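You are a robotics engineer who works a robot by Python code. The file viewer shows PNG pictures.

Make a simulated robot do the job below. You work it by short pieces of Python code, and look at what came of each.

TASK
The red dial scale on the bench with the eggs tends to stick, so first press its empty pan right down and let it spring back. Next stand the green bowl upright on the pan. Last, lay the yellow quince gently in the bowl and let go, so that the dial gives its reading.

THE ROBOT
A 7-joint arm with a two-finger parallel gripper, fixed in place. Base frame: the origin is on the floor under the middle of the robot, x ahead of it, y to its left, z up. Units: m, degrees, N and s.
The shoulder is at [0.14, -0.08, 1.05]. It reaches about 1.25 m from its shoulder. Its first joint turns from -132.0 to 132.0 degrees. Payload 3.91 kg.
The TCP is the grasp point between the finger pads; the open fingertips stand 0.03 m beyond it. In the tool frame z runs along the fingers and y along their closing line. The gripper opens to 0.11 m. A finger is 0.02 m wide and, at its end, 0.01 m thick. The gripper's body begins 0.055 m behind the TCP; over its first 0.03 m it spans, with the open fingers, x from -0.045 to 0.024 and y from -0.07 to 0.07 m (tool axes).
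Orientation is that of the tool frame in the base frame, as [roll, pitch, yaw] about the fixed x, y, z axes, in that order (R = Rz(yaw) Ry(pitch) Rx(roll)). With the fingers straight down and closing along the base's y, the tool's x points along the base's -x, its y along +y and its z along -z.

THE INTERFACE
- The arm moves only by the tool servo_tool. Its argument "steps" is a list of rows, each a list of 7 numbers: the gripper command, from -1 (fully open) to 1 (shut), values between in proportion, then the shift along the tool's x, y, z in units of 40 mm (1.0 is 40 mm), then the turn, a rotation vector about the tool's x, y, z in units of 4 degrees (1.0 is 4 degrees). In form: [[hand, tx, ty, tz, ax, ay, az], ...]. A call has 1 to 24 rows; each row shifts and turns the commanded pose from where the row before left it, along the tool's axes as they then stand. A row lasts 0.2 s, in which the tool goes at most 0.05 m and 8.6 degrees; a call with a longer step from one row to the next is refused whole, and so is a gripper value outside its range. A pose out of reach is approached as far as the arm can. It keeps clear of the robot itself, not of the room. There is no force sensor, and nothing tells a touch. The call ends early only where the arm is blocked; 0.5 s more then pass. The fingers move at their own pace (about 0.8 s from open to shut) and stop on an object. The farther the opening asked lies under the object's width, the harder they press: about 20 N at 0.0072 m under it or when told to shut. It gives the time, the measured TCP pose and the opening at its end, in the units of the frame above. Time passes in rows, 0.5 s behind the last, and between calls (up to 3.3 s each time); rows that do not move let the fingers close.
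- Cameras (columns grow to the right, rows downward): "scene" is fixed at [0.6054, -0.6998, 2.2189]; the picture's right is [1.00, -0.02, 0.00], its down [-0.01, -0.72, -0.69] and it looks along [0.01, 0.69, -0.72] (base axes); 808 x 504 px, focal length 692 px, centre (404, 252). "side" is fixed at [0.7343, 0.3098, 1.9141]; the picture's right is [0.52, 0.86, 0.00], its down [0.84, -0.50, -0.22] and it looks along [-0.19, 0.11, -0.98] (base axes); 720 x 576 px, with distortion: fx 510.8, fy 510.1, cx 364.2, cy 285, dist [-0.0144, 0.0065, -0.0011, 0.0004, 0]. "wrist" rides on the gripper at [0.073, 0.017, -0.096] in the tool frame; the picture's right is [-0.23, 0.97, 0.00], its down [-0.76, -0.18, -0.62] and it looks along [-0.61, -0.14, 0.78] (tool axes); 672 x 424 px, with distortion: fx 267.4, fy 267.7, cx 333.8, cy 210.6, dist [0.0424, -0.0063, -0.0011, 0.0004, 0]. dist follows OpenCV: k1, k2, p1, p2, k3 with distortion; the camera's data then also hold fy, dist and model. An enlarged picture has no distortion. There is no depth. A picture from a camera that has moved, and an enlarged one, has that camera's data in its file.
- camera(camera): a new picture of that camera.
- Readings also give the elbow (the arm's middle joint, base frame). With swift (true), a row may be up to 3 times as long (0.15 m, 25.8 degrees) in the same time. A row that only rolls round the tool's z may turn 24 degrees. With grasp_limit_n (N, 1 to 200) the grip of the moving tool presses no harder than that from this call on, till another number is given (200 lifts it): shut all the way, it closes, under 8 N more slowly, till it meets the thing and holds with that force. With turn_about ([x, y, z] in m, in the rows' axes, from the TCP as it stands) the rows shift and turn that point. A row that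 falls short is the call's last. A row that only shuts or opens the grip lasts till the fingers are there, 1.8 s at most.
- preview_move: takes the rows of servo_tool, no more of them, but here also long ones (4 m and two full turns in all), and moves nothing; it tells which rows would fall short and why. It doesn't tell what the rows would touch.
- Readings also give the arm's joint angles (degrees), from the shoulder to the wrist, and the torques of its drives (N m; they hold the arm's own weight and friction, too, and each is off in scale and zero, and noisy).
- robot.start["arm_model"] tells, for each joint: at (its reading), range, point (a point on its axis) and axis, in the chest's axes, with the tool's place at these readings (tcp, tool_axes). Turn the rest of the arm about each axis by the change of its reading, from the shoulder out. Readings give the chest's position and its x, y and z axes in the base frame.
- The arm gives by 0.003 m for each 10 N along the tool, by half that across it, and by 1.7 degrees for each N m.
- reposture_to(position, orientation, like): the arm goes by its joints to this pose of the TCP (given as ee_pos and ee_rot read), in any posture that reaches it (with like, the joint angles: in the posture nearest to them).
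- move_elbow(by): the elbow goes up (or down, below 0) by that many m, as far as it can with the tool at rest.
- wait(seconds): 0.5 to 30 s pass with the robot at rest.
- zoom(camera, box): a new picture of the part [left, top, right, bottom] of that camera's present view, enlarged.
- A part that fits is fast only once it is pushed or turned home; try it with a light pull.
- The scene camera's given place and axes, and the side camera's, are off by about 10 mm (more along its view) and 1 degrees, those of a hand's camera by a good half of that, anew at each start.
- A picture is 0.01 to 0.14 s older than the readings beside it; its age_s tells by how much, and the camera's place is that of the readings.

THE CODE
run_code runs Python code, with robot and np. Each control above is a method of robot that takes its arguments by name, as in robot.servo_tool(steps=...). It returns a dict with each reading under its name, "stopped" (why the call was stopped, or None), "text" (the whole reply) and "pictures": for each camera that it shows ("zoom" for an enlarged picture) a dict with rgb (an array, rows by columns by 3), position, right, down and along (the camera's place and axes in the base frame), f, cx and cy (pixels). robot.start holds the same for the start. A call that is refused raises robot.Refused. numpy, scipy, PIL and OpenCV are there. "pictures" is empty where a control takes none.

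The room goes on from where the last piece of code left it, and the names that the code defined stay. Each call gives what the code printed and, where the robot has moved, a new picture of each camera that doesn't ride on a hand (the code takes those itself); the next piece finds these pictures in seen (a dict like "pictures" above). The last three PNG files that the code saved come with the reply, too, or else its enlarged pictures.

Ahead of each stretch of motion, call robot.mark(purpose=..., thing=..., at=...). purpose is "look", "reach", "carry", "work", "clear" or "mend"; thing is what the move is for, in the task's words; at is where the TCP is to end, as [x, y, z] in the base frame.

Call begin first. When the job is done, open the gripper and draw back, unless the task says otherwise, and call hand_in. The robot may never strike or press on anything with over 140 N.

Request:
begin()

```text
The code runs in /workdir/runs/start0.
time_s: 0.0
ee_pos: [0.301, 0.5319, 1.255]
ee_rot: [179.9, 0.1, 180.0]
finger_gap: 0.1101
joint angles: [-75.1, 10.7, 0.2, 97.5, -0.1, 71.8, 75.4]
joint torques: [-1.69, -38.96, -0.7, -16.45, -0.07, 0.05, 0.28]
elbow: [0.1767, 0.061, 1.5736]
chest position: [0.1392, -0.0001, 1.0496]
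chest axes: [[1.0, -0.0004, 0.0], [0.0004, 1.0, 0.0], [0.0, 0.0, 1.0]]
at 0 s; pictures: scene, side
```

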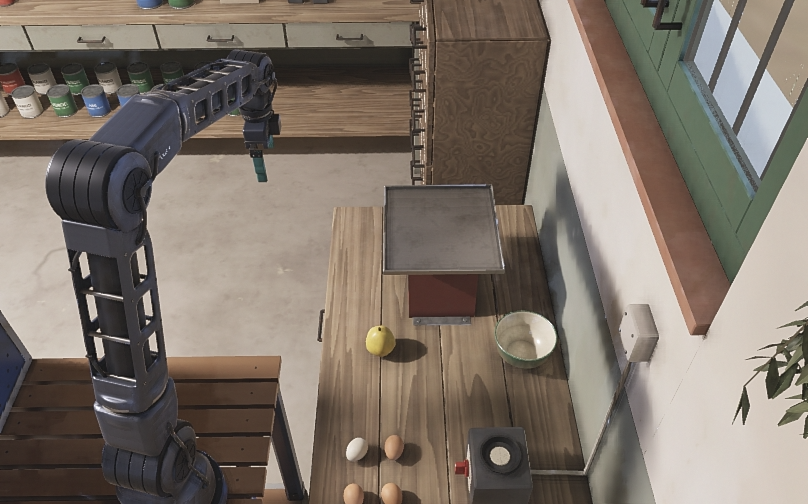

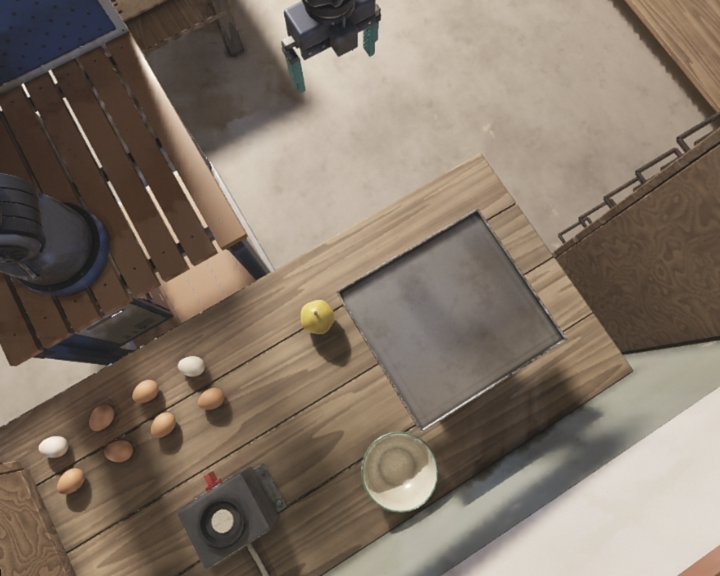

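```python
print(robot.start.keys())
print({k:v for k,v in robot.start.items() if k!='pictures'})
for k,p in robot.start['pictures'].items():
    print(k,{a:b for a,b in p.items() if a!='rgb'})
from PIL import Image
z1=robot.zoom(camera='scene',box=[350,170,590,380])
Image.fromarray(z1['pictures']['zoom']['rgb']).save('z1.png')
print({a:b for a,b in z1['pictures']['zoom'].items() if a!='rgb'}, z1['pictures']['zoom']['rgb'].shape)
z2=robot.zoom(camera='side',box=[280,190,600,530])
Image.fromarray(z2['pictures']['zoom']['rgb']).save('z2.png')
print({a:b for a,b in z2['pictures']['zoom'].items() if a!='rgb'}, z2['pictures']['zoom']['rgb'].shape)
w=robot.camera(camera='wrist')
Image.fromarray(w['pictures']['wrist']['rgb']).save('w.png')
print({a:b for a,b in w['pictures']['wrist'].items() if a!='rgb'})
```

```text
dict_keys(['stopped', 'text', 'time_s', 'ee_pos', 'ee_rot', 'finger_gap', 'joint angles', 'joint torques', 'elbow', 'chest position', 'chest axes', 'pictures', 'arm_model'])
{'stopped': None, 'text': 'time_s: 0.0\nee_pos: [0.301, 0.5319, 1.255]\nee_rot: [179.9, 0.1, 180.0]\nfinger_gap: 0.1101\njoint angles: [-75.1, 10.7, 0.2, 97.5, -0.1, 71.8, 75.4]\njoint torques: [-1.69, -38.96, -0.7, -16.45, -0.07, 0.05, 0.28]\nelbow: [0.1767, 0.061, 1.5736]\nchest position: [0.1392, -0.0001, 1.0496]\nchest axes: [[1.0, -0.0004, 0.0], [0.0004, 1.0, 0.0], [0.0, 0.0, 1.0]]', 'time_s': 0.0, 'ee_pos': [0.301, 0.5319, 1.255], 'ee_rot': [179.9, 0.1, 180.0], 'finger_gap': 0.1101, 'joint angles': [-75.1, 10.7, 0.2, 97.5, -0.1, 71.8, 75.4], 'joint torques': [-1.69, -38.96, -0.7, -16.45, -0.07, 0.05, 0.28], 'elbow': [0.1767, 0.061, 1.5736], 'chest position': [0.1392, -0.0001, 1.0496], 'chest axes': [[1.0, -0.0004, 0.0], [0.0004, 1.0, 0.0], [0.0, 0.0, 1.0]], 'arm_model': {'at': [-75.1, 10.7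, 0.25, 97.46, -0.05, 71.83, 75.38], 'range': [[-129.0, 129.0], [-84.0, 118.0], [-147.0, 147.0], [2.0, 147.0], [-164.0, 164.0], [-115.0, 115.0], [-172.0, 172.0]], 'point': [[0.0, -0.08, -0.1698], [0.0, -0.08, 0.0002], [0.0077, -0.0509, 0.1596], [0.0368, 0.0594, 0.5233], [0.0787, 0.2197, 0.5158], [0.1603, 0.5317, 0.41], [0.1603, 0.5317, 0.34]], 'axis': [[0.0, 0.0, -1.0], [-0.9664, 0.2571, 0.0], [0.0477, 0.1795, 0.9826], [-0.9675, 0.253, 0.0008], [0.2401, 0.9193, -0.3117], [-0.9675, 0.2527, -0.0001], [0.0001, 0.0001, -1.0]], 'slides': [False, False, False, False, False, False, False], 'tcp': [0.1603, 0.5318, 0.205], 'tool_axes': [[-1.0, 0.0004, -0.0001], [0.0004, 1.0, 0.0001], [0.0001, 0.0001, -1.0]]}}
scene {'position': array([ 0.6054, -0.6998,  2.2189]), 'right': array([ 0.9998, -0.0207,  0.    ]), 'down': array([-0.0149, -0.7197, -0.6941]), 'along': array([ 0.0144,  0.694 , -0.7199]), 'f': 692.4, 'cx': 404.0, 'cy': 252.0, 'age_s': 0.035}
wrist {'position': array([0.2272, 0.5498, 1.3513]), 'right': array([2.294e-01, 9.734e-01, 2.000e-04]), 'down': array([ 0.7616, -0.1797,  0.6226]), 'along': array([ 0.606 , -0.1426, -0.7825]), 'f': 267.4, 'cx': 333.8, 'cy': 210.6, 'fy': 267.7, 'dist': array([ 0.0424, -0.0063, -0.0011,  0.0004,  0.    ]), 'model': 'radial', 'age_s': 0.017}
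side {'position': array([0.7343, 0.3098, 1.9141]), 'right': array([0.516 , 0.8566, 0.    ]), 'down': array([ 0.8359, -0.5036, -0.2184]), 'along': array([-0.1871,  0.1127, -0.9759]), 'f': 510.8, 'cx': 364.2, 'cy': 285.0, 'fy': 510.1, 'dist': array([-0.0144,  0.0065, -0.0011,  0.0004,  0.    ]), 'model': 'radial', 'age_s': 0.022}
{'position': array([ 0.6054, -0.6998,  2.2189]), 'right': array([ 0.9998, -0.0207,  0.    ]), 'down': array([-0.0149, -0.7197, -0.6941]), 'along': array([ 0.0144,  0.694 , -0.7199]), 'f': 1661.7, 'cx': 245.6, 'cy': 196.8, 'age_s': 0.035} (504, 808, 3)
{'position': array([0.7343, 0.3098, 1.9141]), 'right': array([0.516 , 0.8566, 0.    ]), 'down': array([ 0.8359, -0.5036, -0.2184]), 'along': array([-0.1871,  0.1127, -0.9759]), 'f': 863.4, 'cx': 231.0, 'cy': 160.9, 'age_s': 0.022} (579, 720, 3)
{'position': array([0.2272, 0.5498, 1.3513]), 'right': array([2.294e-01, 9.734e-01, 2.000e-04]), 'down': array([ 0.7616, -0.1797,  0.6226]), 'along': array([ 0.606 , -0.1426, -0.7825]), 'f': 267.4, 'cx': 333.8, 'cy': 210.6, 'fy': 267.7, 'dist': array([ 0.0424, -0.0063, -0.0011,  0.0004,  0.    ]), 'model': 'radial', 'age_s': 0.017}
at 0 s; pictures: z1.png, z2.png, w.png
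```

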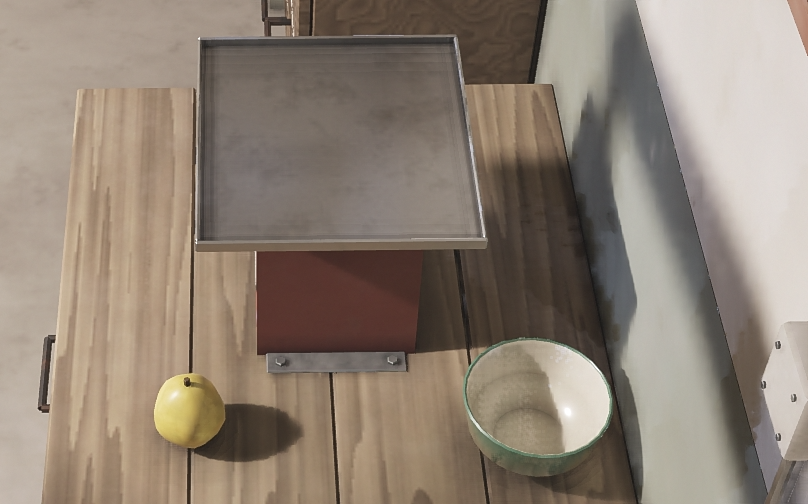

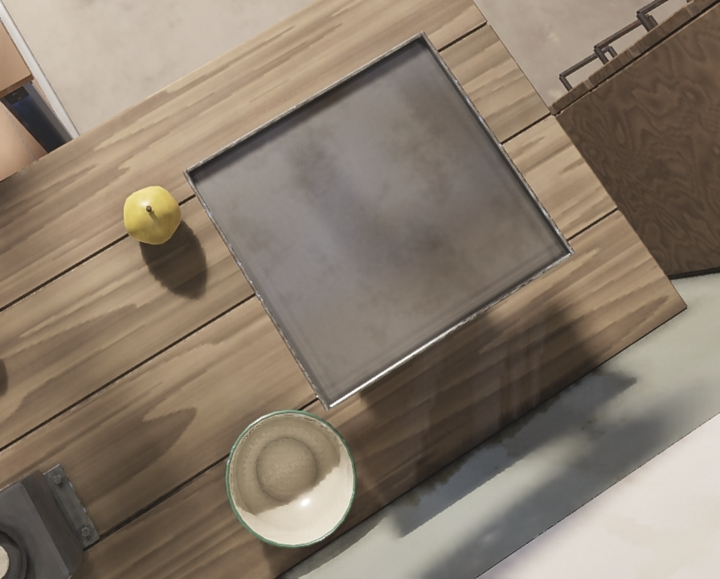

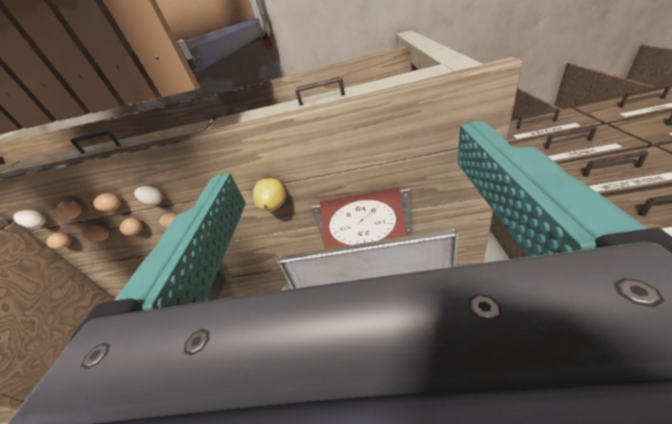

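```python
import cv2
P0={k:dict(v) for k,v in robot.start['pictures'].items()}
Z={}
def zm(name,cam,box):
    r=robot.zoom(camera=cam,box=box); p=r['pictures']['zoom']; Z[name]=p
    Image.fromarray(p['rgb']).save(name+'.png'); print(name,p['rgb'].shape,p['f'],p['cx'],p['cy']); return p
zm('dial0','wrist',[260,160,470,290])
zm('sb','scene',[480,295,580,380])
zm('db','side',[345,415,455,525])
```

```text
dial0 (422, 672, 3) 862.6 237.3 164.8
sb (504, 808, 3) 4105.3 -343.1 -255.0
db (579, 720, 3) 2662.4 172.7 -680.1
at 0 s; pictures: dial0.png, sb.png, db.png
```

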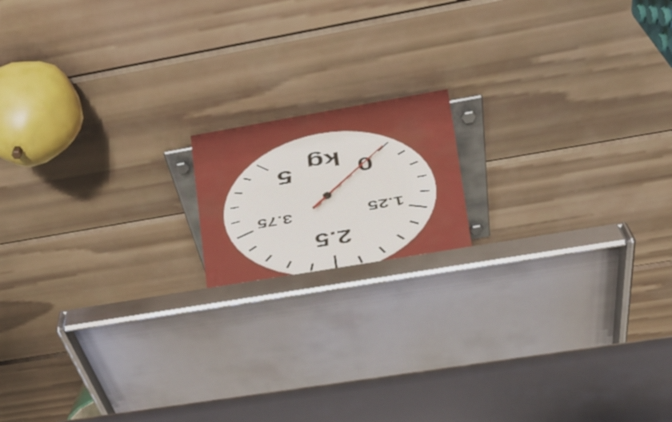

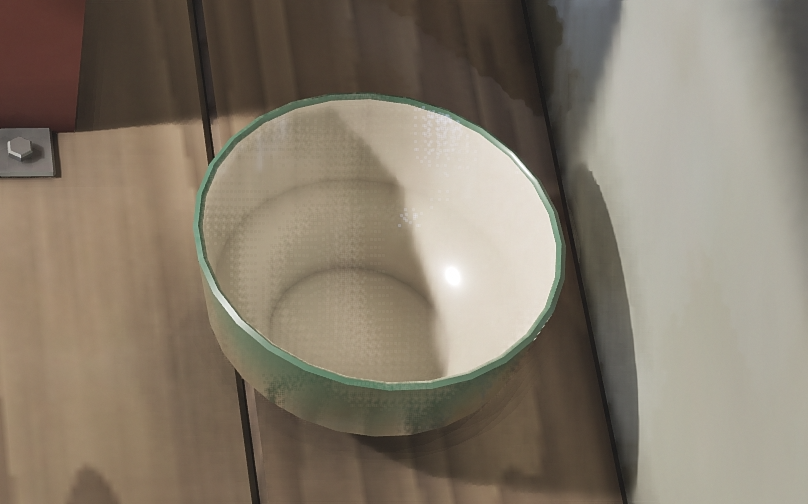

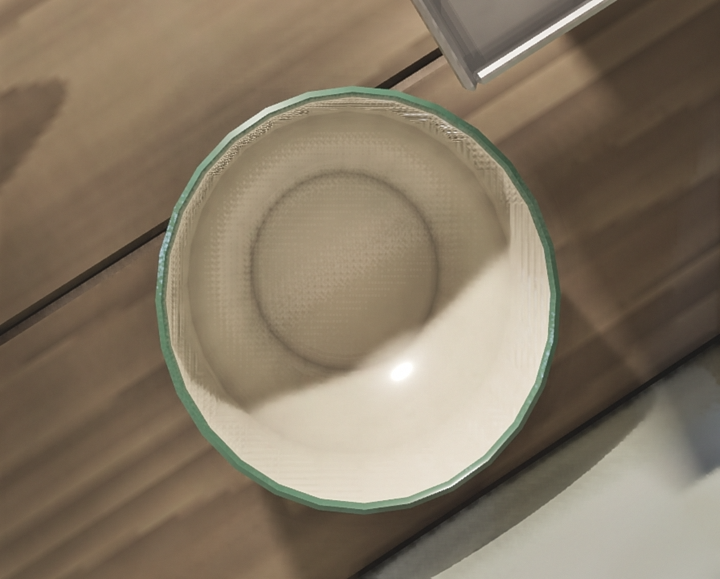

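```python
Z['z1']=z1['pictures']['zoom'];Z['z2']=z2['pictures']['zoom']
def ray(p,u,v):
    if 'dist' in p and p.get('dist') is not None:
        K=np.array([[p['f'],0,p['cx']],[0,p.get('fy',p['f']),p['cy']],[0,0,1]])
        x,y=cv2.undistortPoints(np.array([[[u,v]]],float),K,np.array(p['dist']))[0,0]
    else:
        x=(u-p['cx'])/p['f'];y=(v-p['cy'])/p['f']
    d=np.array(p['right'])*x+np.array(p['down'])*y+np.array(p['along'])
    return np.array(p['position']),d/np.linalg.norm(d)
def tri(obs):
    A=np.zeros((3,3));b=np.zeros(3);rs=[ray(*o) for o in obs]
    for o,d in rs:
        M=np.eye(3)-np.outer(d,d);A+=M;b+=M@o
    X=np.linalg.solve(A,b)
    return X,[round(float(np.linalg.norm(np.cross(X-o,d))),4) for o,d in rs]
def onz(p,u,v,z):
    o,d=ray(p,u,v);return o+d*(z-o[2])/d[2]
def proj(p,X):
    q=np.array(X)-p['position'];c=np.array([q@p['right'],q@p['down'],q@p['along']])
    if p.get('dist') is not None:
        K=np.array([[p['f'],0,p['cx']],[0,p.get('fy',p['f']),p['cy']],[0,0,1]])
        return cv2.projectPoints(c[None],np.zeros(3),np.zeros(3),K,np.array(p['dist']))[0][0,0]
    return np.array([p['f']*c[0]/c[2]+p['cx'],p['f']*c[1]/c[2]+p['cy']])
np.set_printoptions(precision=4,suppress=True)
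a,b,c=Z['z1'],Z['z2'],Z['dial0']
print('pan -x+y',tri([(a,198,38),(b,424,32)]),tri([(a,198,38),(b,424,32),(c,634,240)]))
print('pan +x+y',tri([(a,457,36),(b,574,253)]))
print('pan -x-y',tri([(a,195,241),(b,184,172)]),tri([(a,195,241),(b,184,172),(c,58,331)]))
print('pan +x-y',tri([(a,487,239),(b,327,410)]))
print('stem',tri([(a,187,380),(b,149,208)]),tri([(a,187,380),(b,149,208),(c,17,153)]))
print('quince',tri([(a,189,411),(b,152,215)]))
print('bench corner +x+y',tri([(a,552,84),(b,687,308)]))
print('bowl rim centre',tri([(Z['sb'],380,242),(Z['db'],357,300)]))
print('bowl bottom centre',tri([(Z['sb'],355,330),(Z['db'],345,270)]))
zm('sq','scene',[350,310,430,370])
zm('dq','side',[280,280,370,360])
zm('wq','wrist',[230,160,330,225])
```

```text
pan -x+y (array([0.5716, 0.643 , 1.0751]), [0.0122, 0.0122]) (array([0.5652, 0.6689, 1.0415]), [0.0177, 0.0151, 0.0071])
pan +x+y (array([0.8417, 0.6471, 1.0649]), [0.0166, 0.0166])
pan -x-y (array([0.5687, 0.3589, 1.0667]), [0.0115, 0.0115]) (array([0.5641, 0.3686, 1.0436]), [0.016, 0.0129, 0.0068])
pan +x-y (array([0.841 , 0.3596, 1.058 ]), [0.0149, 0.0149])
stem (array([0.5555, 0.3109, 0.917 ]), [0.0136, 0.0136]) (array([0.5495, 0.3196, 0.8911]), [0.0192, 0.0136, 0.0084])
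quince (array([0.5558, 0.3099, 0.8676]), [0.014, 0.014])
bench corner +x+y (array([0.9968, 0.8202, 0.834 ]), [0.0193, 0.0193])
bowl rim centre (array([0.9009, 0.2951, 0.893 ]), [0.0154, 0.0154])
bowl bottom centre (array([0.8983, 0.2961, 0.8323]), [0.0156, 0.0156])
sq (504, 808, 3) 5815.9 521.6 -487.2
dq (579, 720, 3) 3684.4 643.0 36.1
wq (422, 672, 3) 1742.7 684.6 328.7
at 0 s; pictures: sq.png, dq.png, wq.png
```

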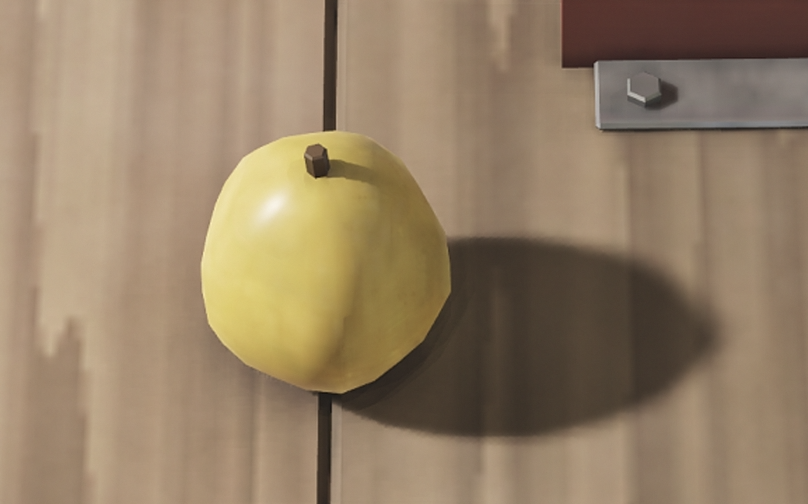

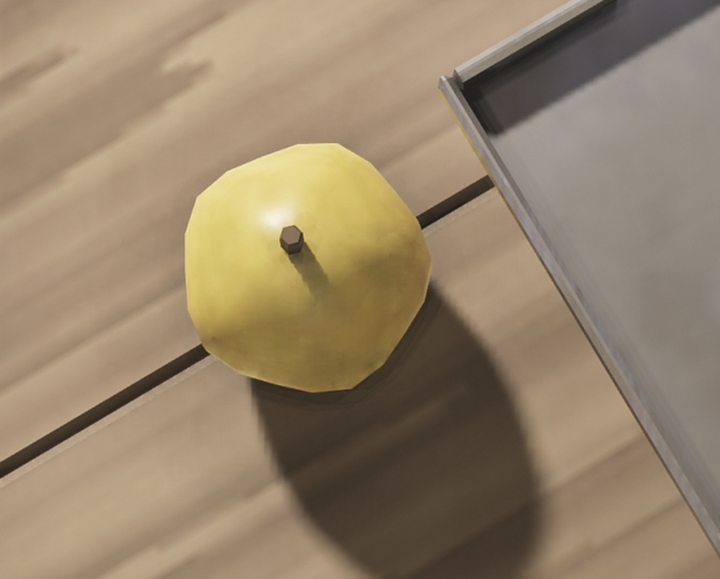

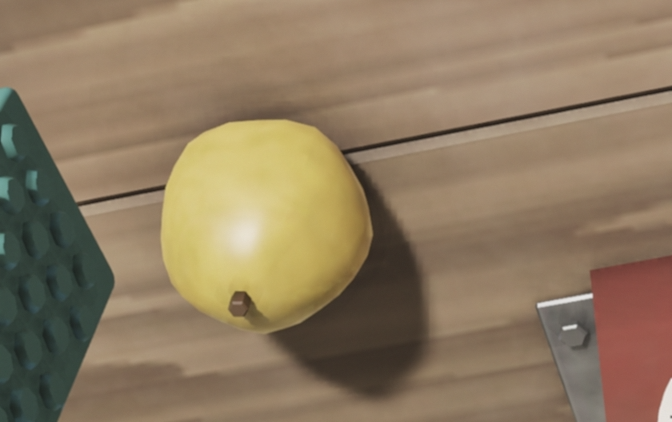

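```python
zm('sf','scene',[215,100,315,190])
zm('df','side',[270,0,400,104])
from scipy.spatial.transform import Rotation as Rot
def Rm(e): return Rot.from_euler('xyz',e,degrees=True).as_matrix()
R0=Rm(robot.start['ee_rot']);p0=np.array(robot.start['ee_pos'])
for s in (-1,1):
    for yy in (0.055,0.065):
      for xx in (-0.01,0.01):
        X=p0+R0@np.array([xx,s*yy,0.03])
        print(s,yy,xx,X,proj(Z['sf'],X),proj(Z['df'],X),proj(P0['wrist'],X))
Image.fromarray(w['pictures']['wrist']['rgb']).resize((1344,848),Image.BICUBIC).save('w2.png')
```

```text
sf (504, 808, 3) 3877.2 1182.4 851.2
df (579, 720, 3) 2820.9 522.2 1580.0
-1 0.055 -0.01 [0.3111 0.477  1.2249] [373.8492 463.9792] [246.8704 527.7263] [247.1032 207.6638]
-1 0.055 0.01 [0.2911 0.477  1.2249] [322.9627 464.7304] [210.6192 471.9847] [231.4609 179.634 ]
-1 0.065 -0.01 [0.3111 0.467  1.2249] [370.6945 480.5917] [215.0709 544.6841] [231.5405 210.6503]
-1 0.065 0.01 [0.2911 0.467  1.2249] [319.5756 481.3492] [178.9229 488.7797] [214.705  183.0882]
1 0.055 -0.01 [0.3111 0.587  1.2251] [406.7525 290.7112] [590.7139 344.3636] [437.2453 170.5758]
1 0.055 0.01 [0.2911 0.587  1.2251] [358.2889 291.3983] [553.3747 290.3675] [437.6165 135.5853]
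1 0.065 -0.01 [0.3111 0.597  1.2251] [409.5894 275.7723] [621.4412 327.9775] [456.9847 166.6641]
1 0.065 0.01 [0.2911 0.597  1.2251] [361.3347 276.454 ] [584.0074 274.1361] [459.2613 130.8005]
at 0 s; pictures: sf.png, df.png, w2.png
```

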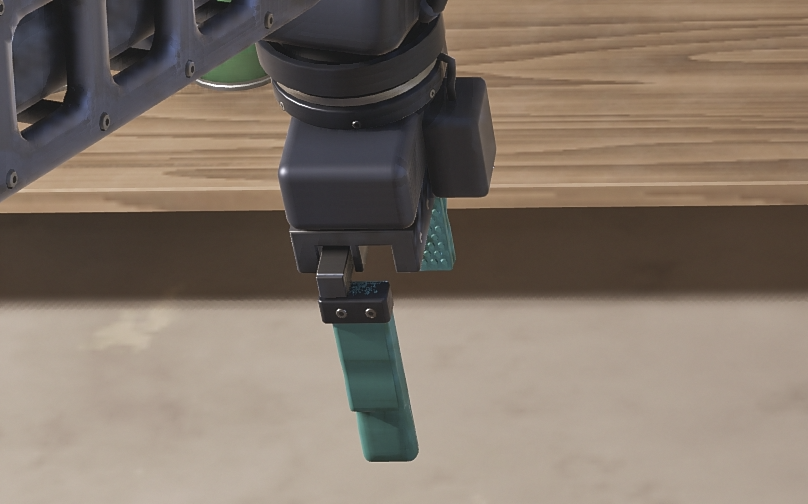

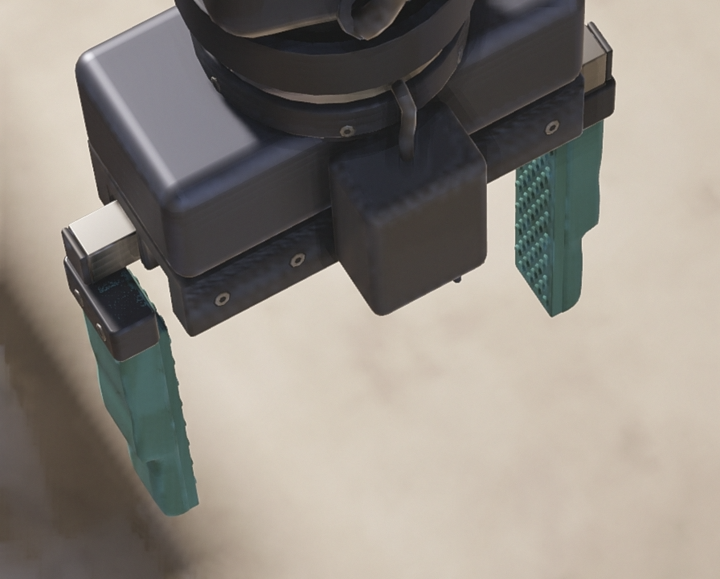

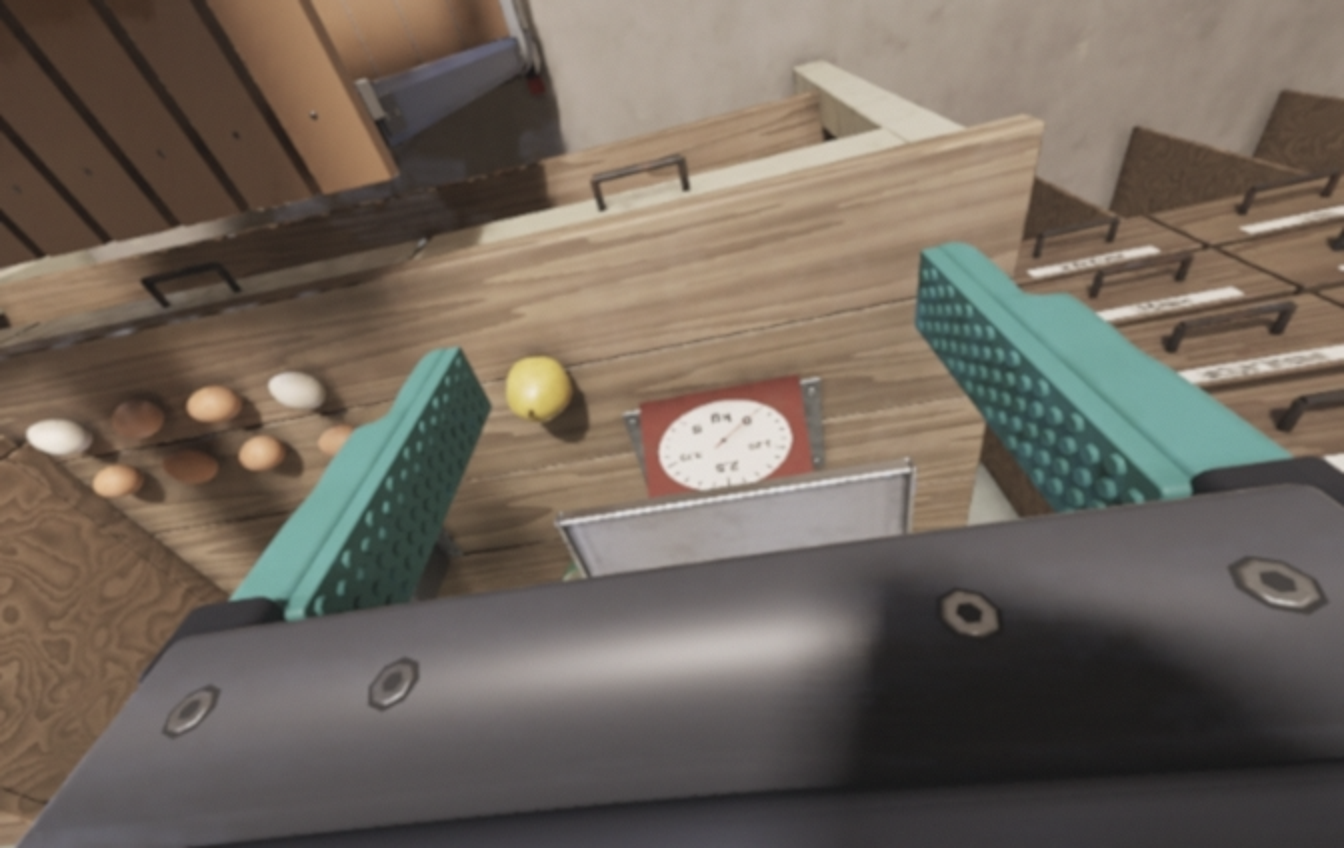

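```python
def tile(names,out,cols=3):
    ims=[Image.fromarray(Z[n]['rgb']) for n in names]
    W=max(i.width for i in ims);H=max(i.height for i in ims)
    rows=(len(ims)+cols-1)//cols
    T=Image.new('RGB',(W*cols,H*rows))
    for k,i in enumerate(ims):T.paste(i,((k%cols)*W,(k//cols)*H))
    T.save(out)
zm('span','scene',[325,175,545,290])
zm('dpan','side',[330,145,640,440])
zm('wben','wrist',[250,20,570,310])
```

```text
span (504, 808, 3) 2542.9 290.1 323.6
dpan (579, 720, 3) 996.3 123.2 273.9
wben (422, 672, 3) 397.2 227.5 276.0
at 0 s; pictures: span.png, dpan.png, wben.png
```

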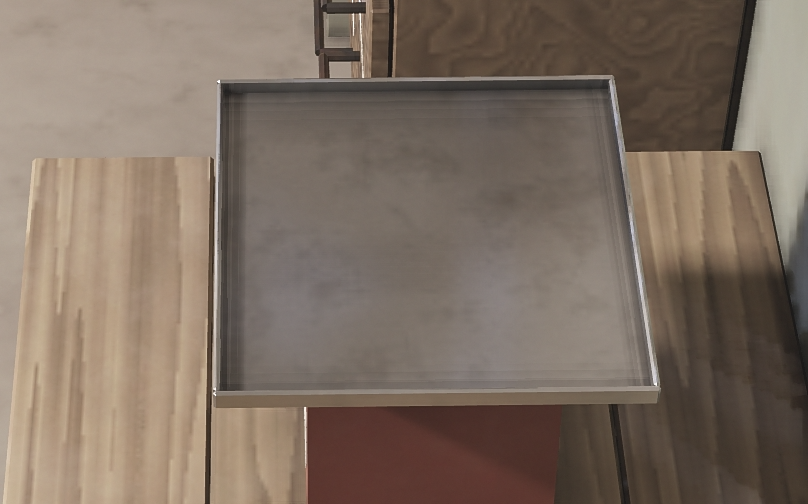

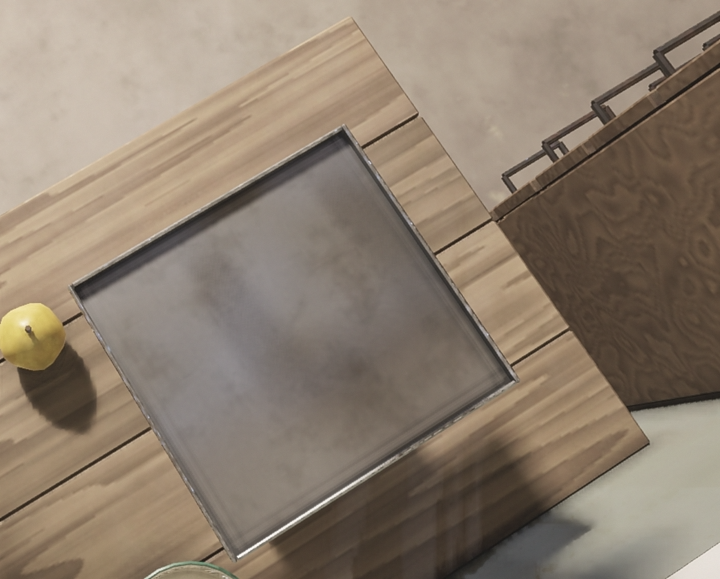

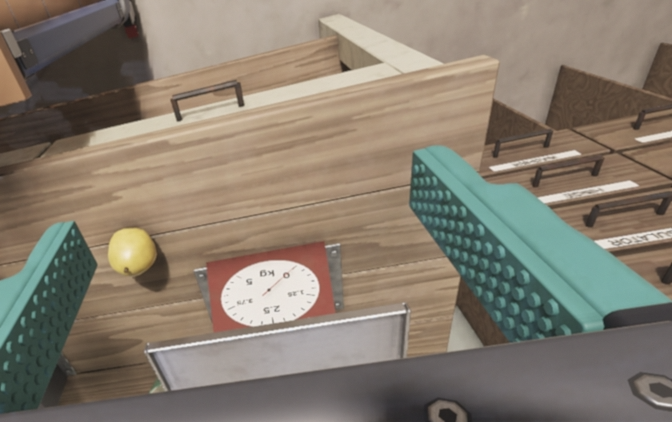

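```python
zm('segg','scene',[330,400,540,504])
zm('degg','side',[20,330,300,576])
zm('wegg','wrist',[0,150,200,276])
```

```text
segg (504, 808, 3) 2664.0 284.7 -465.6
degg (579, 720, 3) 1184.5 837.4 -104.6
wegg (422, 672, 3) 908.1 1102.1 202.8
at 0 s; pictures: segg.png, degg.png, wegg.png
```

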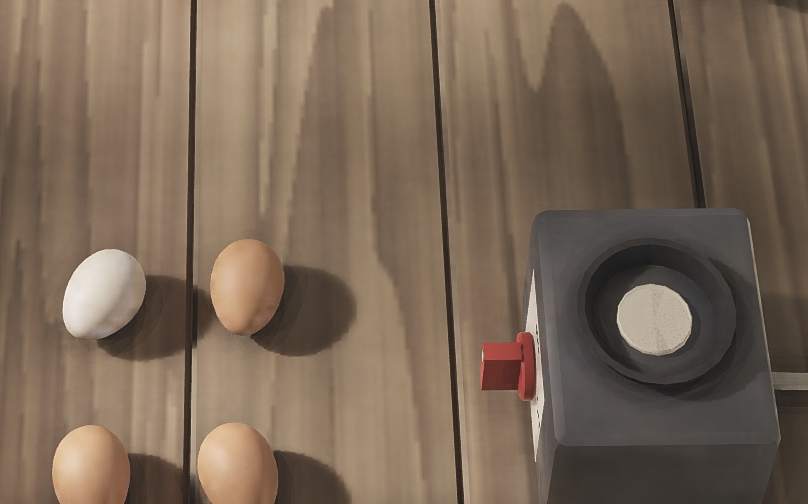

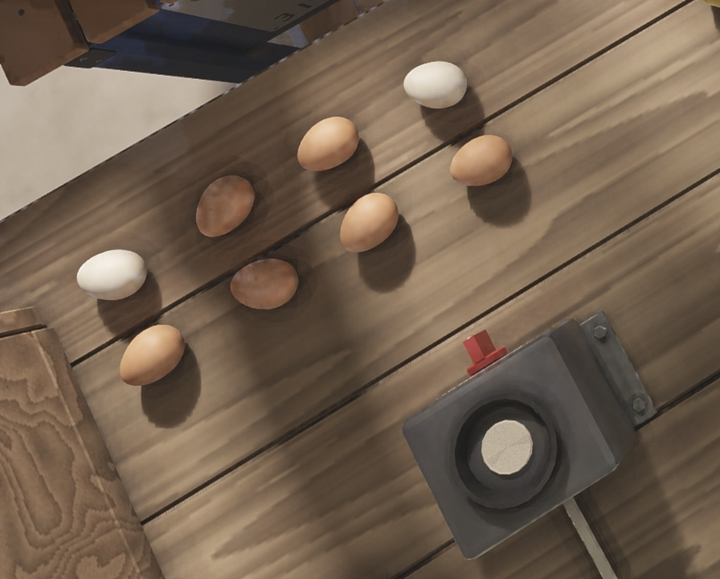

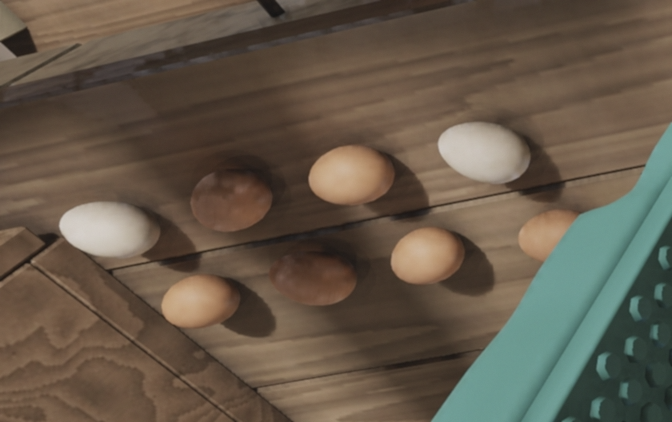

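```python
from scipy.optimize import least_squares
camof={'z1':'scene','z2':'side','dial0':'wrist','sb':'scene','db':'side','sq':'scene','dq':'side','wq':'wrist','sf':'scene','df':'side','span':'scene','dpan':'side','wben':'wrist','segg':'scene','degg':'side','wegg':'wrist','w0':'wrist'}
Z['w0']=w['pictures']['wrist']
poseof={n:(p0,R0) for n in camof}
OBS={
'pA':[('span',218,80),('dpan',345,124),('dial0',634,240)],
'pB':[('span',614,75),('dpan',519,380)],
'pC':[('span',213,391),('dpan',68,286),('dq',439,79),('dial0',57,331)],
'pD':[('span',660,387),('dpan',234,562),('db',472,90)],
'stem':[('sq',316,150),('dq',291,236),('wq',238,307)],
'bA':[('span',33,158),('dpan',351,16),('wben',498,62)],
'bB':[('span',760,151),('dpan',649,444)],
'g1':[('span',212,157),('dpan',419,115)],
'e1':[('segg',104,294),('degg',435,85),('wegg',484,153)],
'e2':[('segg',247,287),('degg',481,160)],
'e3':[('segg',91,472),('degg',328,144),('wegg',351,175)],
'e4':[('segg',238,470),('degg',369,222),('wegg',427,255)],
'e5':[('degg',225,206),('wegg',231,200)],
'e6':[('degg',265,284),('wegg',313,278)],
'e7':[('degg',112,274),('wegg',109,229)],
'e8':[('degg',152,355),('wegg',201,301)],
'disc':[('segg',654,319),('degg',507,447)],
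'bolt':[('sq',644,86),('wq',573,337)],
'rim':[('sb',380,241),('db',357,300)],
}
# known tool points (pic,u,v,tool xyz,sigma m)
KN=[('sf',391,461,[0,-0.064,0.029]),('sf',454,270,[-0.01,0.056,0.029]),
    ('df',199,503,[-0.01,-0.056,0.029]),('df',552,317,[-0.01,0.056,0.029]),
    ('w0',229.5,174,[0.01,-0.056,0.029]),('w0',245,202.5,[-0.01,-0.056,0.029]),('w0',460,126.5,[0.01,0.056,0.029]),('w0',458.5,162.5,[-0.01,0.056,0.029])]
def corr(p,cam,x,pose=None):
    q=dict(p);i={'scene':0,'side':6,'wrist':12}[cam];dp=x[i:i+3];dr=x[i+3:i+6]
    if cam=='wrist':
        dp=pose[1]@dp;dr=pose[1]@dr
    Rr=Rot.from_rotvec(dr).as_matrix()
    q['position']=np.array(p['position'])+dp
    for k in('right','down','along'):q[k]=Rr@np.array(p[k])
    return q
def fit(verbose=True):
    names=list(OBS)
    X0=np.array([tri([(Z[n],u,v) for n,u,v in OBS[k]])[0] for k in names])
    def res(x,show=False):
        C={n:corr(Z[n],camof[n],x,poseof[n]) for n in camof}
        tipd=x[18:20]
        X=dict(zip(names,x[20:].reshape(-1,3)));r=[]
        for k in names:
            for n,u,v in OBS[k]:
                base={'scene':692,'side':510,'wrist':267}[camof[n]]
                e=(proj(C[n],X[k])-[u,v])*base/C[n]['f']/0.4;r+=list(e)
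                if show and np.abs(e).max()>1.5:print(k,n,e*0.4)
        for n,u,v,t in KN:
            t=np.array(t,float)+[0,np.sign(t[1])*tipd[0],tipd[1]]
            Xk=poseof[n][0]+poseof[n][1]@t
            d=np.linalg.norm(Xk-C[n]['position'])
            e=(proj(C[n],Xk)-[u,v])/C[n]['f']*d/0.0012;r+=list(e)
            if show:print('kn',n,e*1.2,'mm')
        for cam,i,s in(('scene',0,1),('side',6,1),('wrist',12,.55)):
            r+=list(x[i:i+3]/(0.009*s))+list(x[i+3:i+6]/(np.radians(.8)*s))
        r+=list(tipd/0.002)
        zs=[X[k][2] for k in('pA','pB','pC','pD')];r+=list((zs-np.mean(zs))/0.0007)
        zs=[X[k][2] for k in('bA','bB','g1')];r+=list((zs-np.mean(zs))/0.001)
        zs=[X['e%d'%k][2] for k in range(1,9)];r+=list((zs-np.mean(zs))/0.0015)
        r.append((np.mean(zs)-X['bA'][2]-0.021)/0.002)
        return np.array(r)
    s=least_squares(res,np.r_[np.zeros(20),X0.ravel()])
    if verbose:
        res(s.x,True);print('cost',s.cost)
        for i in(0,6,12):print(s.x[i:i+3],np.degrees(s.x[i+3:i+6]))
        print(s.x[18:20])
        sd=np.sqrt(np.diag(np.linalg.inv(s.jac.T@s.jac)))[20:].reshape(-1,3)
        for k,X,e in zip(names,s.x[20:].reshape(-1,3),sd):print(k,X,e)
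    return s.x[:18],dict(zip(names,s.x[20:].reshape(-1,3)))
xc,PT=fit()
```

```text
kn sf [ 0.2191 -0.004 ] mm
kn sf [-0.7396 -0.4485] mm
kn df [-0.5604  0.944 ] mm
kn df [ 0.0462 -0.1551] mm
kn w0 [ 0.1942 -0.2478] mm
kn w0 [0.8056 0.8752] mm
kn w0 [ 0.0549 -0.8855] mm
kn w0 [-0.7191  0.5066] mm
cost 13.525476136774685
[-0.0053 -0.0017  0.0008] [-0.2316  0.39    0.2825]
[0.0048 0.0024 0.0009] [ 0.2284 -0.4201 -0.3012]
[-0.0062 -0.0074  0.0044] [-0.2897  0.0002 -0.5094]
[ 0.0007 -0.0006]
pA [0.563  0.6696 1.0379] [0.0017 0.0017 0.0027]
pB [0.842  0.6665 1.0382] [0.0029 0.0028 0.0028]
pC [0.5616 0.3699 1.0384] [0.0017 0.0016 0.0027]
pD [0.8408 0.3683 1.0381] [0.003  0.0025 0.0028]
stem [0.548  0.3211 0.8866] [0.0021 0.0019 0.0034]
bA [0.4036 0.8502 0.7993] [0.002  0.0035 0.0042]
bB [1.0022 0.8445 0.7993] [0.0043 0.0048 0.0044]
g1 [0.5513 0.8484 0.7992] [0.0023 0.0037 0.0044]
e1 [0.4991 0.0382 0.8208] [0.0029 0.0029 0.0039]
e2 [0.5802 0.0423 0.8193] [0.0031 0.003  0.004 ]
e3 [ 0.4955 -0.0675  0.8207] [0.0032 0.0033 0.004 ]
e4 [ 0.5754 -0.0671  0.8198] [0.0034 0.0034 0.004 ]
e5 [ 0.4962 -0.1707  0.8196] [0.0036 0.004  0.0041]
e6 [ 0.5755 -0.1687  0.8205] [0.0037 0.0041 0.0042]
e7 [ 0.498  -0.2796  0.8206] [0.004  0.0046 0.0041]
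e8 [ 0.578  -0.2778  0.8194] [0.0041 0.0046 0.0042]
disc [ 0.7995 -0.0237  0.8995] [0.0038 0.0035 0.0039]
bolt [0.6461 0.406  0.8062] [0.0026 0.0022 0.004 ]
rim [0.9013 0.3023 0.8711] [0.0036 0.0029 0.0041]
at 0 s; pictures: none, as the robot has not moved
```

```python
C={n:corr(Z[n],camof[n],xc,poseof[n]) for n in camof}
# bowl rim outer
for uv in[(157,300),(558,300),(357,87),(362,513)]:
    X=onz(C['db'],*uv,0.871);print(X,np.linalg.norm(X[:2]-PT['rim'][:2]))
for uv in[(195,228),(565,252),(360,94),(390,391)]:
    X=onz(C['sb'],*uv,0.871);print(X,np.linalg.norm(X[:2]-PT['rim'][:2]))
def ring(c,r,z): 
    t=np.linspace(0,2*np.pi,60);return np.c_[c[0]+r*np.cos(t),c[1]+r*np.sin(t),np.full(60,z)]
def draw(n,curves,out,p=None):
    p=p or C[n];im=np.ascontiguousarray(p['rgb'].copy())
    for cv_,col in curves:
        pts=np.array([proj(p,X) for X in cv_]);
        for q in pts: cv2.circle(im,(int(round(q[0])),int(round(q[1]))),1,col,-1)
    Image.fromarray(im).save(out)
# fit rings from top view radius and oblique far edge
bc=PT['rim']
for name,rpx,far in(('floor',93,(348,267)),('mid',162,(345,179))):
    for z in np.arange(0.8,0.86,0.005):
        dep=(np.array([bc[0],bc[1],z])-C['db']['position'])@C['db']['along'];r=rpx/C['db']['f']*dep
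        pts=np.array([proj(C['sb'],X) for X in ring(bc,r,z)])
        print(name,round(z,3),round(r,4),round(pts[:,1].min(),1),far[1])
# pan floor
print('pan floor far edge', [ (z,proj(C['span'],[0.70,0.665,z]).round(1)) for z in(1.038,1.03,1.026,1.022)])
print('pan outer bottom', [ (z,proj(C['span'],[0.70,0.369,z]).round(1)) for z in(1.038,1.03,1.026,1.022)])
q,e=tri([(C['sq'],326,263),(C['dq'],307,268),(C['wq'],266,225)]);print('quince',q,e)
pts=[(186,240),(197,197),(240,165),(298,144),(335,143),(375,168),(415,215),(431,262),(427,292),(385,360),(350,388),(315,391),(250,378),(207,350),(187,310)]
QO=np.array([onz(C['dq'],*uv,0.833) for uv in pts]);print(QO[:,:2]-q[:2])
for a_ in range(0,180,15):
    d=np.array([np.cos(np.radians(a_)),np.sin(np.radians(a_))]);s=QO[:,:2]@d;print(a_,round(s.max()-s.min(),4),round((s.max()+s.min())/2-q[:2]@d,4))
for uv in[(257,354),(416,351)]:print('scale base',onz(C['z1'],*uv,0.8))
zm('wall','scene',[500,150,808,420])
```

```text
[0.8626 0.2389 0.871 ] 0.07430595274512529
[0.9404 0.3661 0.871 ] 0.07479261578011996
[0.8369 0.3429 0.871 ] 0.07617311593158009
[0.9648 0.2645 0.871 ] 0.07384973227795823
[0.8267 0.3105 0.871 ] 0.07502702604583042
[0.9754 0.2953 0.871 ] 0.07441859363358094
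[0.9034 0.3789 0.871 ] 0.07663068596710242
[0.8951 0.2291 0.871 ] 0.07344979756813438
floor 0.8 0.037 271.8 267
floor 0.805 0.0368 265.1 267
floor 0.81 0.0366 258.4 267
floor 0.815 0.0365 251.6 267
floor 0.82 0.0363 244.8 267
floor 0.825 0.0361 238.0 267
floor 0.83 0.036 231.1 267
floor 0.835 0.0358 224.2 267
floor 0.84 0.0356 217.3 267
floor 0.845 0.0355 210.3 267
floor 0.85 0.0353 203.3 267
floor 0.855 0.0351 196.3 267
mid 0.8 0.0644 220.1 179
mid 0.805 0.0641 213.6 179
mid 0.81 0.0638 207.1 179
mid 0.815 0.0635 200.5 179
mid 0.82 0.0632 193.9 179
mid 0.825 0.0629 187.3 179
mid 0.83 0.0626 180.6 179
mid 0.835 0.0623 173.9 179
mid 0.84 0.0621 167.2 179
mid 0.845 0.0618 160.4 179
mid 0.85 0.0615 153.6 179
mid 0.855 0.0612 146.8 179
pan floor far edge [(1.038, array([412.,  80.])), (1.03, array([411.7,  88.5])), (1.026, array([411.5,  92.8])), (1.022, array([411.3,  97. ]))]
pan outer bottom [(1.038, array([435.1, 389.8])), (1.03, array([434.6, 398.3])), (1.026, array([434.4, 402.6])), (1.022, array([434.2, 406.8]))]
quince [0.5497 0.3201 0.8352] [0.0007, 0.0007, 0.0006]
[[-0.0267 -0.0258]
 [-0.0362 -0.0166]
 [-0.038  -0.0008]
 [-0.0345  0.0171]
 [-0.029   0.0267]
 [-0.0163  0.0331]
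 [ 0.0021  0.036 ]
 [ 0.0167  0.0329]
 [ 0.0238  0.0273]
 [ 0.0348  0.0064]
 [ 0.0366 -0.0066]
 [ 0.032  -0.0158]
 [ 0.0187 -0.0302]
 [ 0.005  -0.0369]
 [-0.0084 -0.036 ]]
0 0.0745 -0.0007
15 0.0746 -0.002
30 0.074 -0.0027
45 0.0735 -0.0006
60 0.0726 0.0005
75 0.0731 -0.0004
90 0.0729 -0.0004
105 0.0731 -0.0004
120 0.0732 0.0011
135 0.074 0.0024
150 0.0741 0.0015
165 0.0748 0.0004
scale base [0.6207 0.42   0.8   ]
scale base [0.7932 0.4205 0.8   ]
wall (504, 808, 3) 1292.4 53.9 190.4
at 0 s; pictures: wall.png
```

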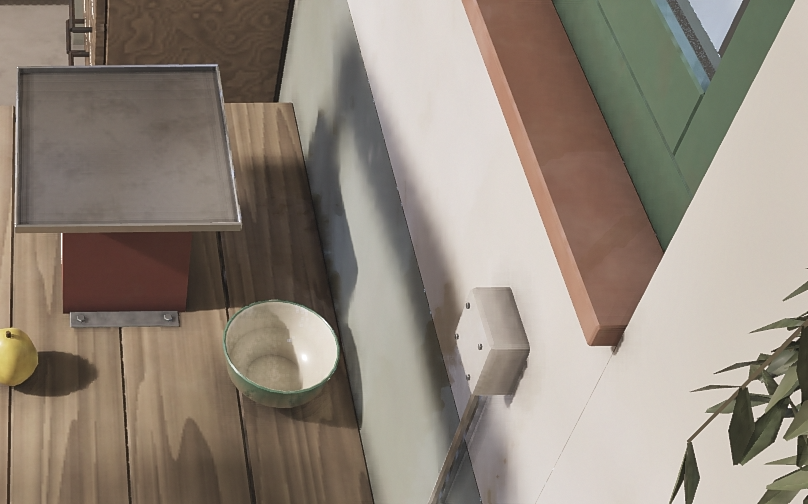

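```python
from scipy.spatial.transform import Slerp
from math import comb
RD=np.array([[-1,0,0],[0,1,0],[0,0,-1.]])
S={'p':p0.copy(),'R':R0.copy(),'last':robot.start}
def bez(ctrl,t):
    n=len(ctrl)-1;return sum(comb(n,i)*np.outer((1-t)**(n-i)*t**i,ctrl[i]) for i in range(n+1))
def timed(pts,n,ease=(1,1)):
    # arc-length sampling with smooth start and stop
    s=np.r_[0,np.cumsum(np.linalg.norm(np.diff(pts,axis=0),axis=1))]
    t=np.linspace(0,1,1001);v=np.ones_like(t)
    if ease[0]:v*=np.sin(np.clip(t/(0.25*ease[0]),0,1)*np.pi/2)
    if ease[1]:v*=np.sin(np.clip((1-t)/(0.3*ease[1]),0,1)*np.pi/2)
    u=np.cumsum(v);u=(u-u[0])/(u[-1]-u[0]);f=np.interp(np.arange(1,n+1)/n,t,u)
    return np.c_[[np.interp(f*s[-1],s,pts[:,k]) for k in range(3)]].T,f
def path(ctrl,n,R1=None,rwin=(0,1),ease=(1,1),Rs=None):
    P,f=timed(bez(np.array(ctrl,float),np.linspace(0,1,400)),n,ease)
    Rs=S['R'] if Rs is None else Rs
    R1=Rs if R1 is None else R1
    g=np.clip((f-rwin[0])/(rwin[1]-rwin[0]),0,1);g=g*g*(3-2*g)
    Rr=Slerp([0,1],Rot.from_matrix([Rs,R1]))(g).as_matrix()
    return list(zip(P,Rr))
def rows(poses,hand):
    hand=np.broadcast_to(hand,(len(poses),));p,R=S['p'],S['R'];out=[]
    for (q,Q),h in zip(poses,hand):
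        out.append([float(h),*map(float,R.T@(q-p)/0.04),*map(float,np.degrees(Rot.from_matrix(R.T@Q).as_rotvec())/4)]);p,R=q,Q
    return out
def brief(r):
    print(r['stopped'],'t',r['time_s'],'pos',r['ee_pos'],'rot',r['ee_rot'],'gap',r['finger_gap'],'\n q',r['joint angles'],'tau',r['joint torques'],'elbow',r['elbow'])
def go(poses,hand,**kw):
    r=robot.servo_tool(steps=rows(poses,hand),**kw);S['p'],S['R']=np.array(poses[-1][0]),poses[-1][1];S['last']=r
    brief(r);print(' cmd',S['p'],'err mm',(np.array(r['ee_pos'])-S['p'])*1000,'deg',np.degrees(Rot.from_matrix(Rm(r['ee_rot'])@S['R'].T).as_rotvec()))
    return r
def sync():
    S['p']=np.array(S['last']['ee_pos']);S['R']=Rm(S['last']['ee_rot'])
def prev(poses,hand):
    rw=rows(poses,hand);a=np.array(rw)
    print('n',len(rw),'max step',np.linalg.norm(a[:,1:4],axis=1).max()*.04,np.linalg.norm(a[:,4:],axis=1).max()*4)
    print(robot.preview_move(steps=rw)['text'])
pc=np.array([0.702,0.5186])
M1=path([S['p'],[0.55,0.524,1.255],[*pc,1.22],[*pc,1.066]],15,RD)
prev(M1,1)
print(np.array([p for p,_ in M1]))
```

```text
n 15 max step 0.0414653875914636 0.017623534092164772
every row is in reach
[[0.3097 0.5316 1.255 ]
 [0.334  0.5309 1.2548]
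 [0.3697 0.5297 1.254 ]
 [0.4106 0.5284 1.2521]
 [0.4519 0.527  1.2489]
 [0.493  0.5257 1.2439]
 [0.5338 0.5243 1.2366]
 [0.5738 0.523  1.2259]
 [0.6123 0.5217 1.2105]
 [0.6473 0.5205 1.1885]
 [0.6757 0.5195 1.1586]
 [0.6931 0.5189 1.1242]
 [0.7002 0.5187 1.0935]
 [0.7019 0.5186 1.0731]
 [0.702  0.5186 1.066 ]]
at 0 s; pictures: scene, side
```

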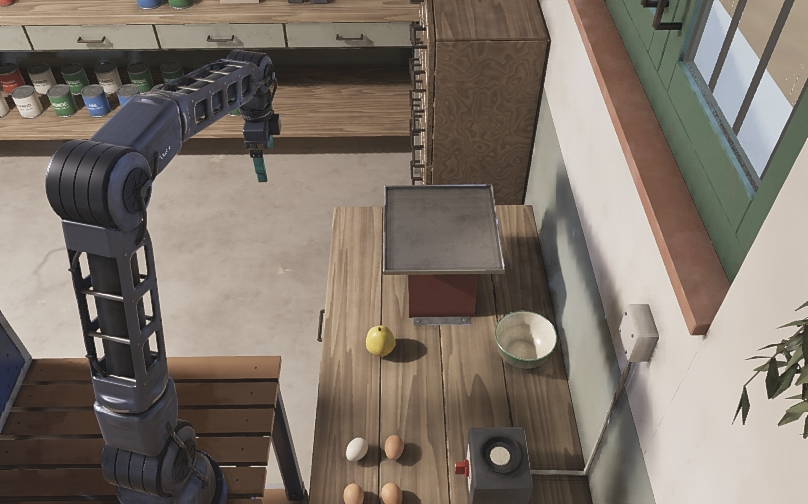

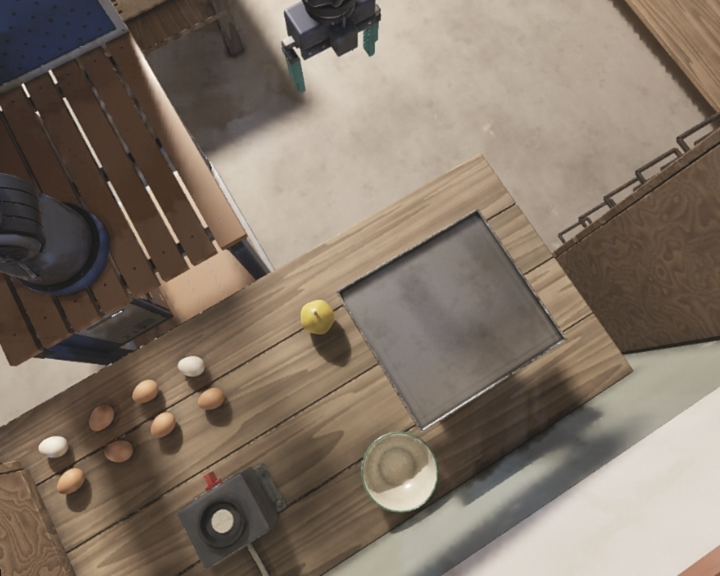

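```python
robot.mark(purpose='reach',thing='pan of the red dial scale',at=[0.702,0.5186,1.066])
r=go(M1,1)
rH=r
def snap(name,cam,box):
    p=zm(name,cam,box);camof[name]=cam;poseof[name]=(np.array(S['last']['ee_pos']),Rm(S['last']['ee_rot']));C[name]=corr(p,cam,xc,poseof[name]);return p
snap('h_s','scene',[370,170,520,290]);snap('h_e','scene',[372,255,432,292])
```

```text
None t 3.5 pos [0.7014, 0.5162, 1.0642] rot [179.9, 0.1, 180.0] gap 0.0 
 q [-50.8, 36.4, -6.1, 81.1, 4.1, 62.7, 44.0] tau [-1.16, -64.12, -1.37, -14.67, -0.26, 0.04, 0.29] elbow [0.3703, 0.1922, 1.4589]
 cmd [0.702  0.5186 1.066 ] err mm [-0.6 -2.4 -1.8] deg [ 0.1    -0.1     0.0001]
h_s (504, 808, 3) 2907.9 231.8 344.4
h_e (504, 808, 3) 9323.8 430.9 -37.5
at 4 s; pictures: scene, side, h_s.png, h_e.png
```

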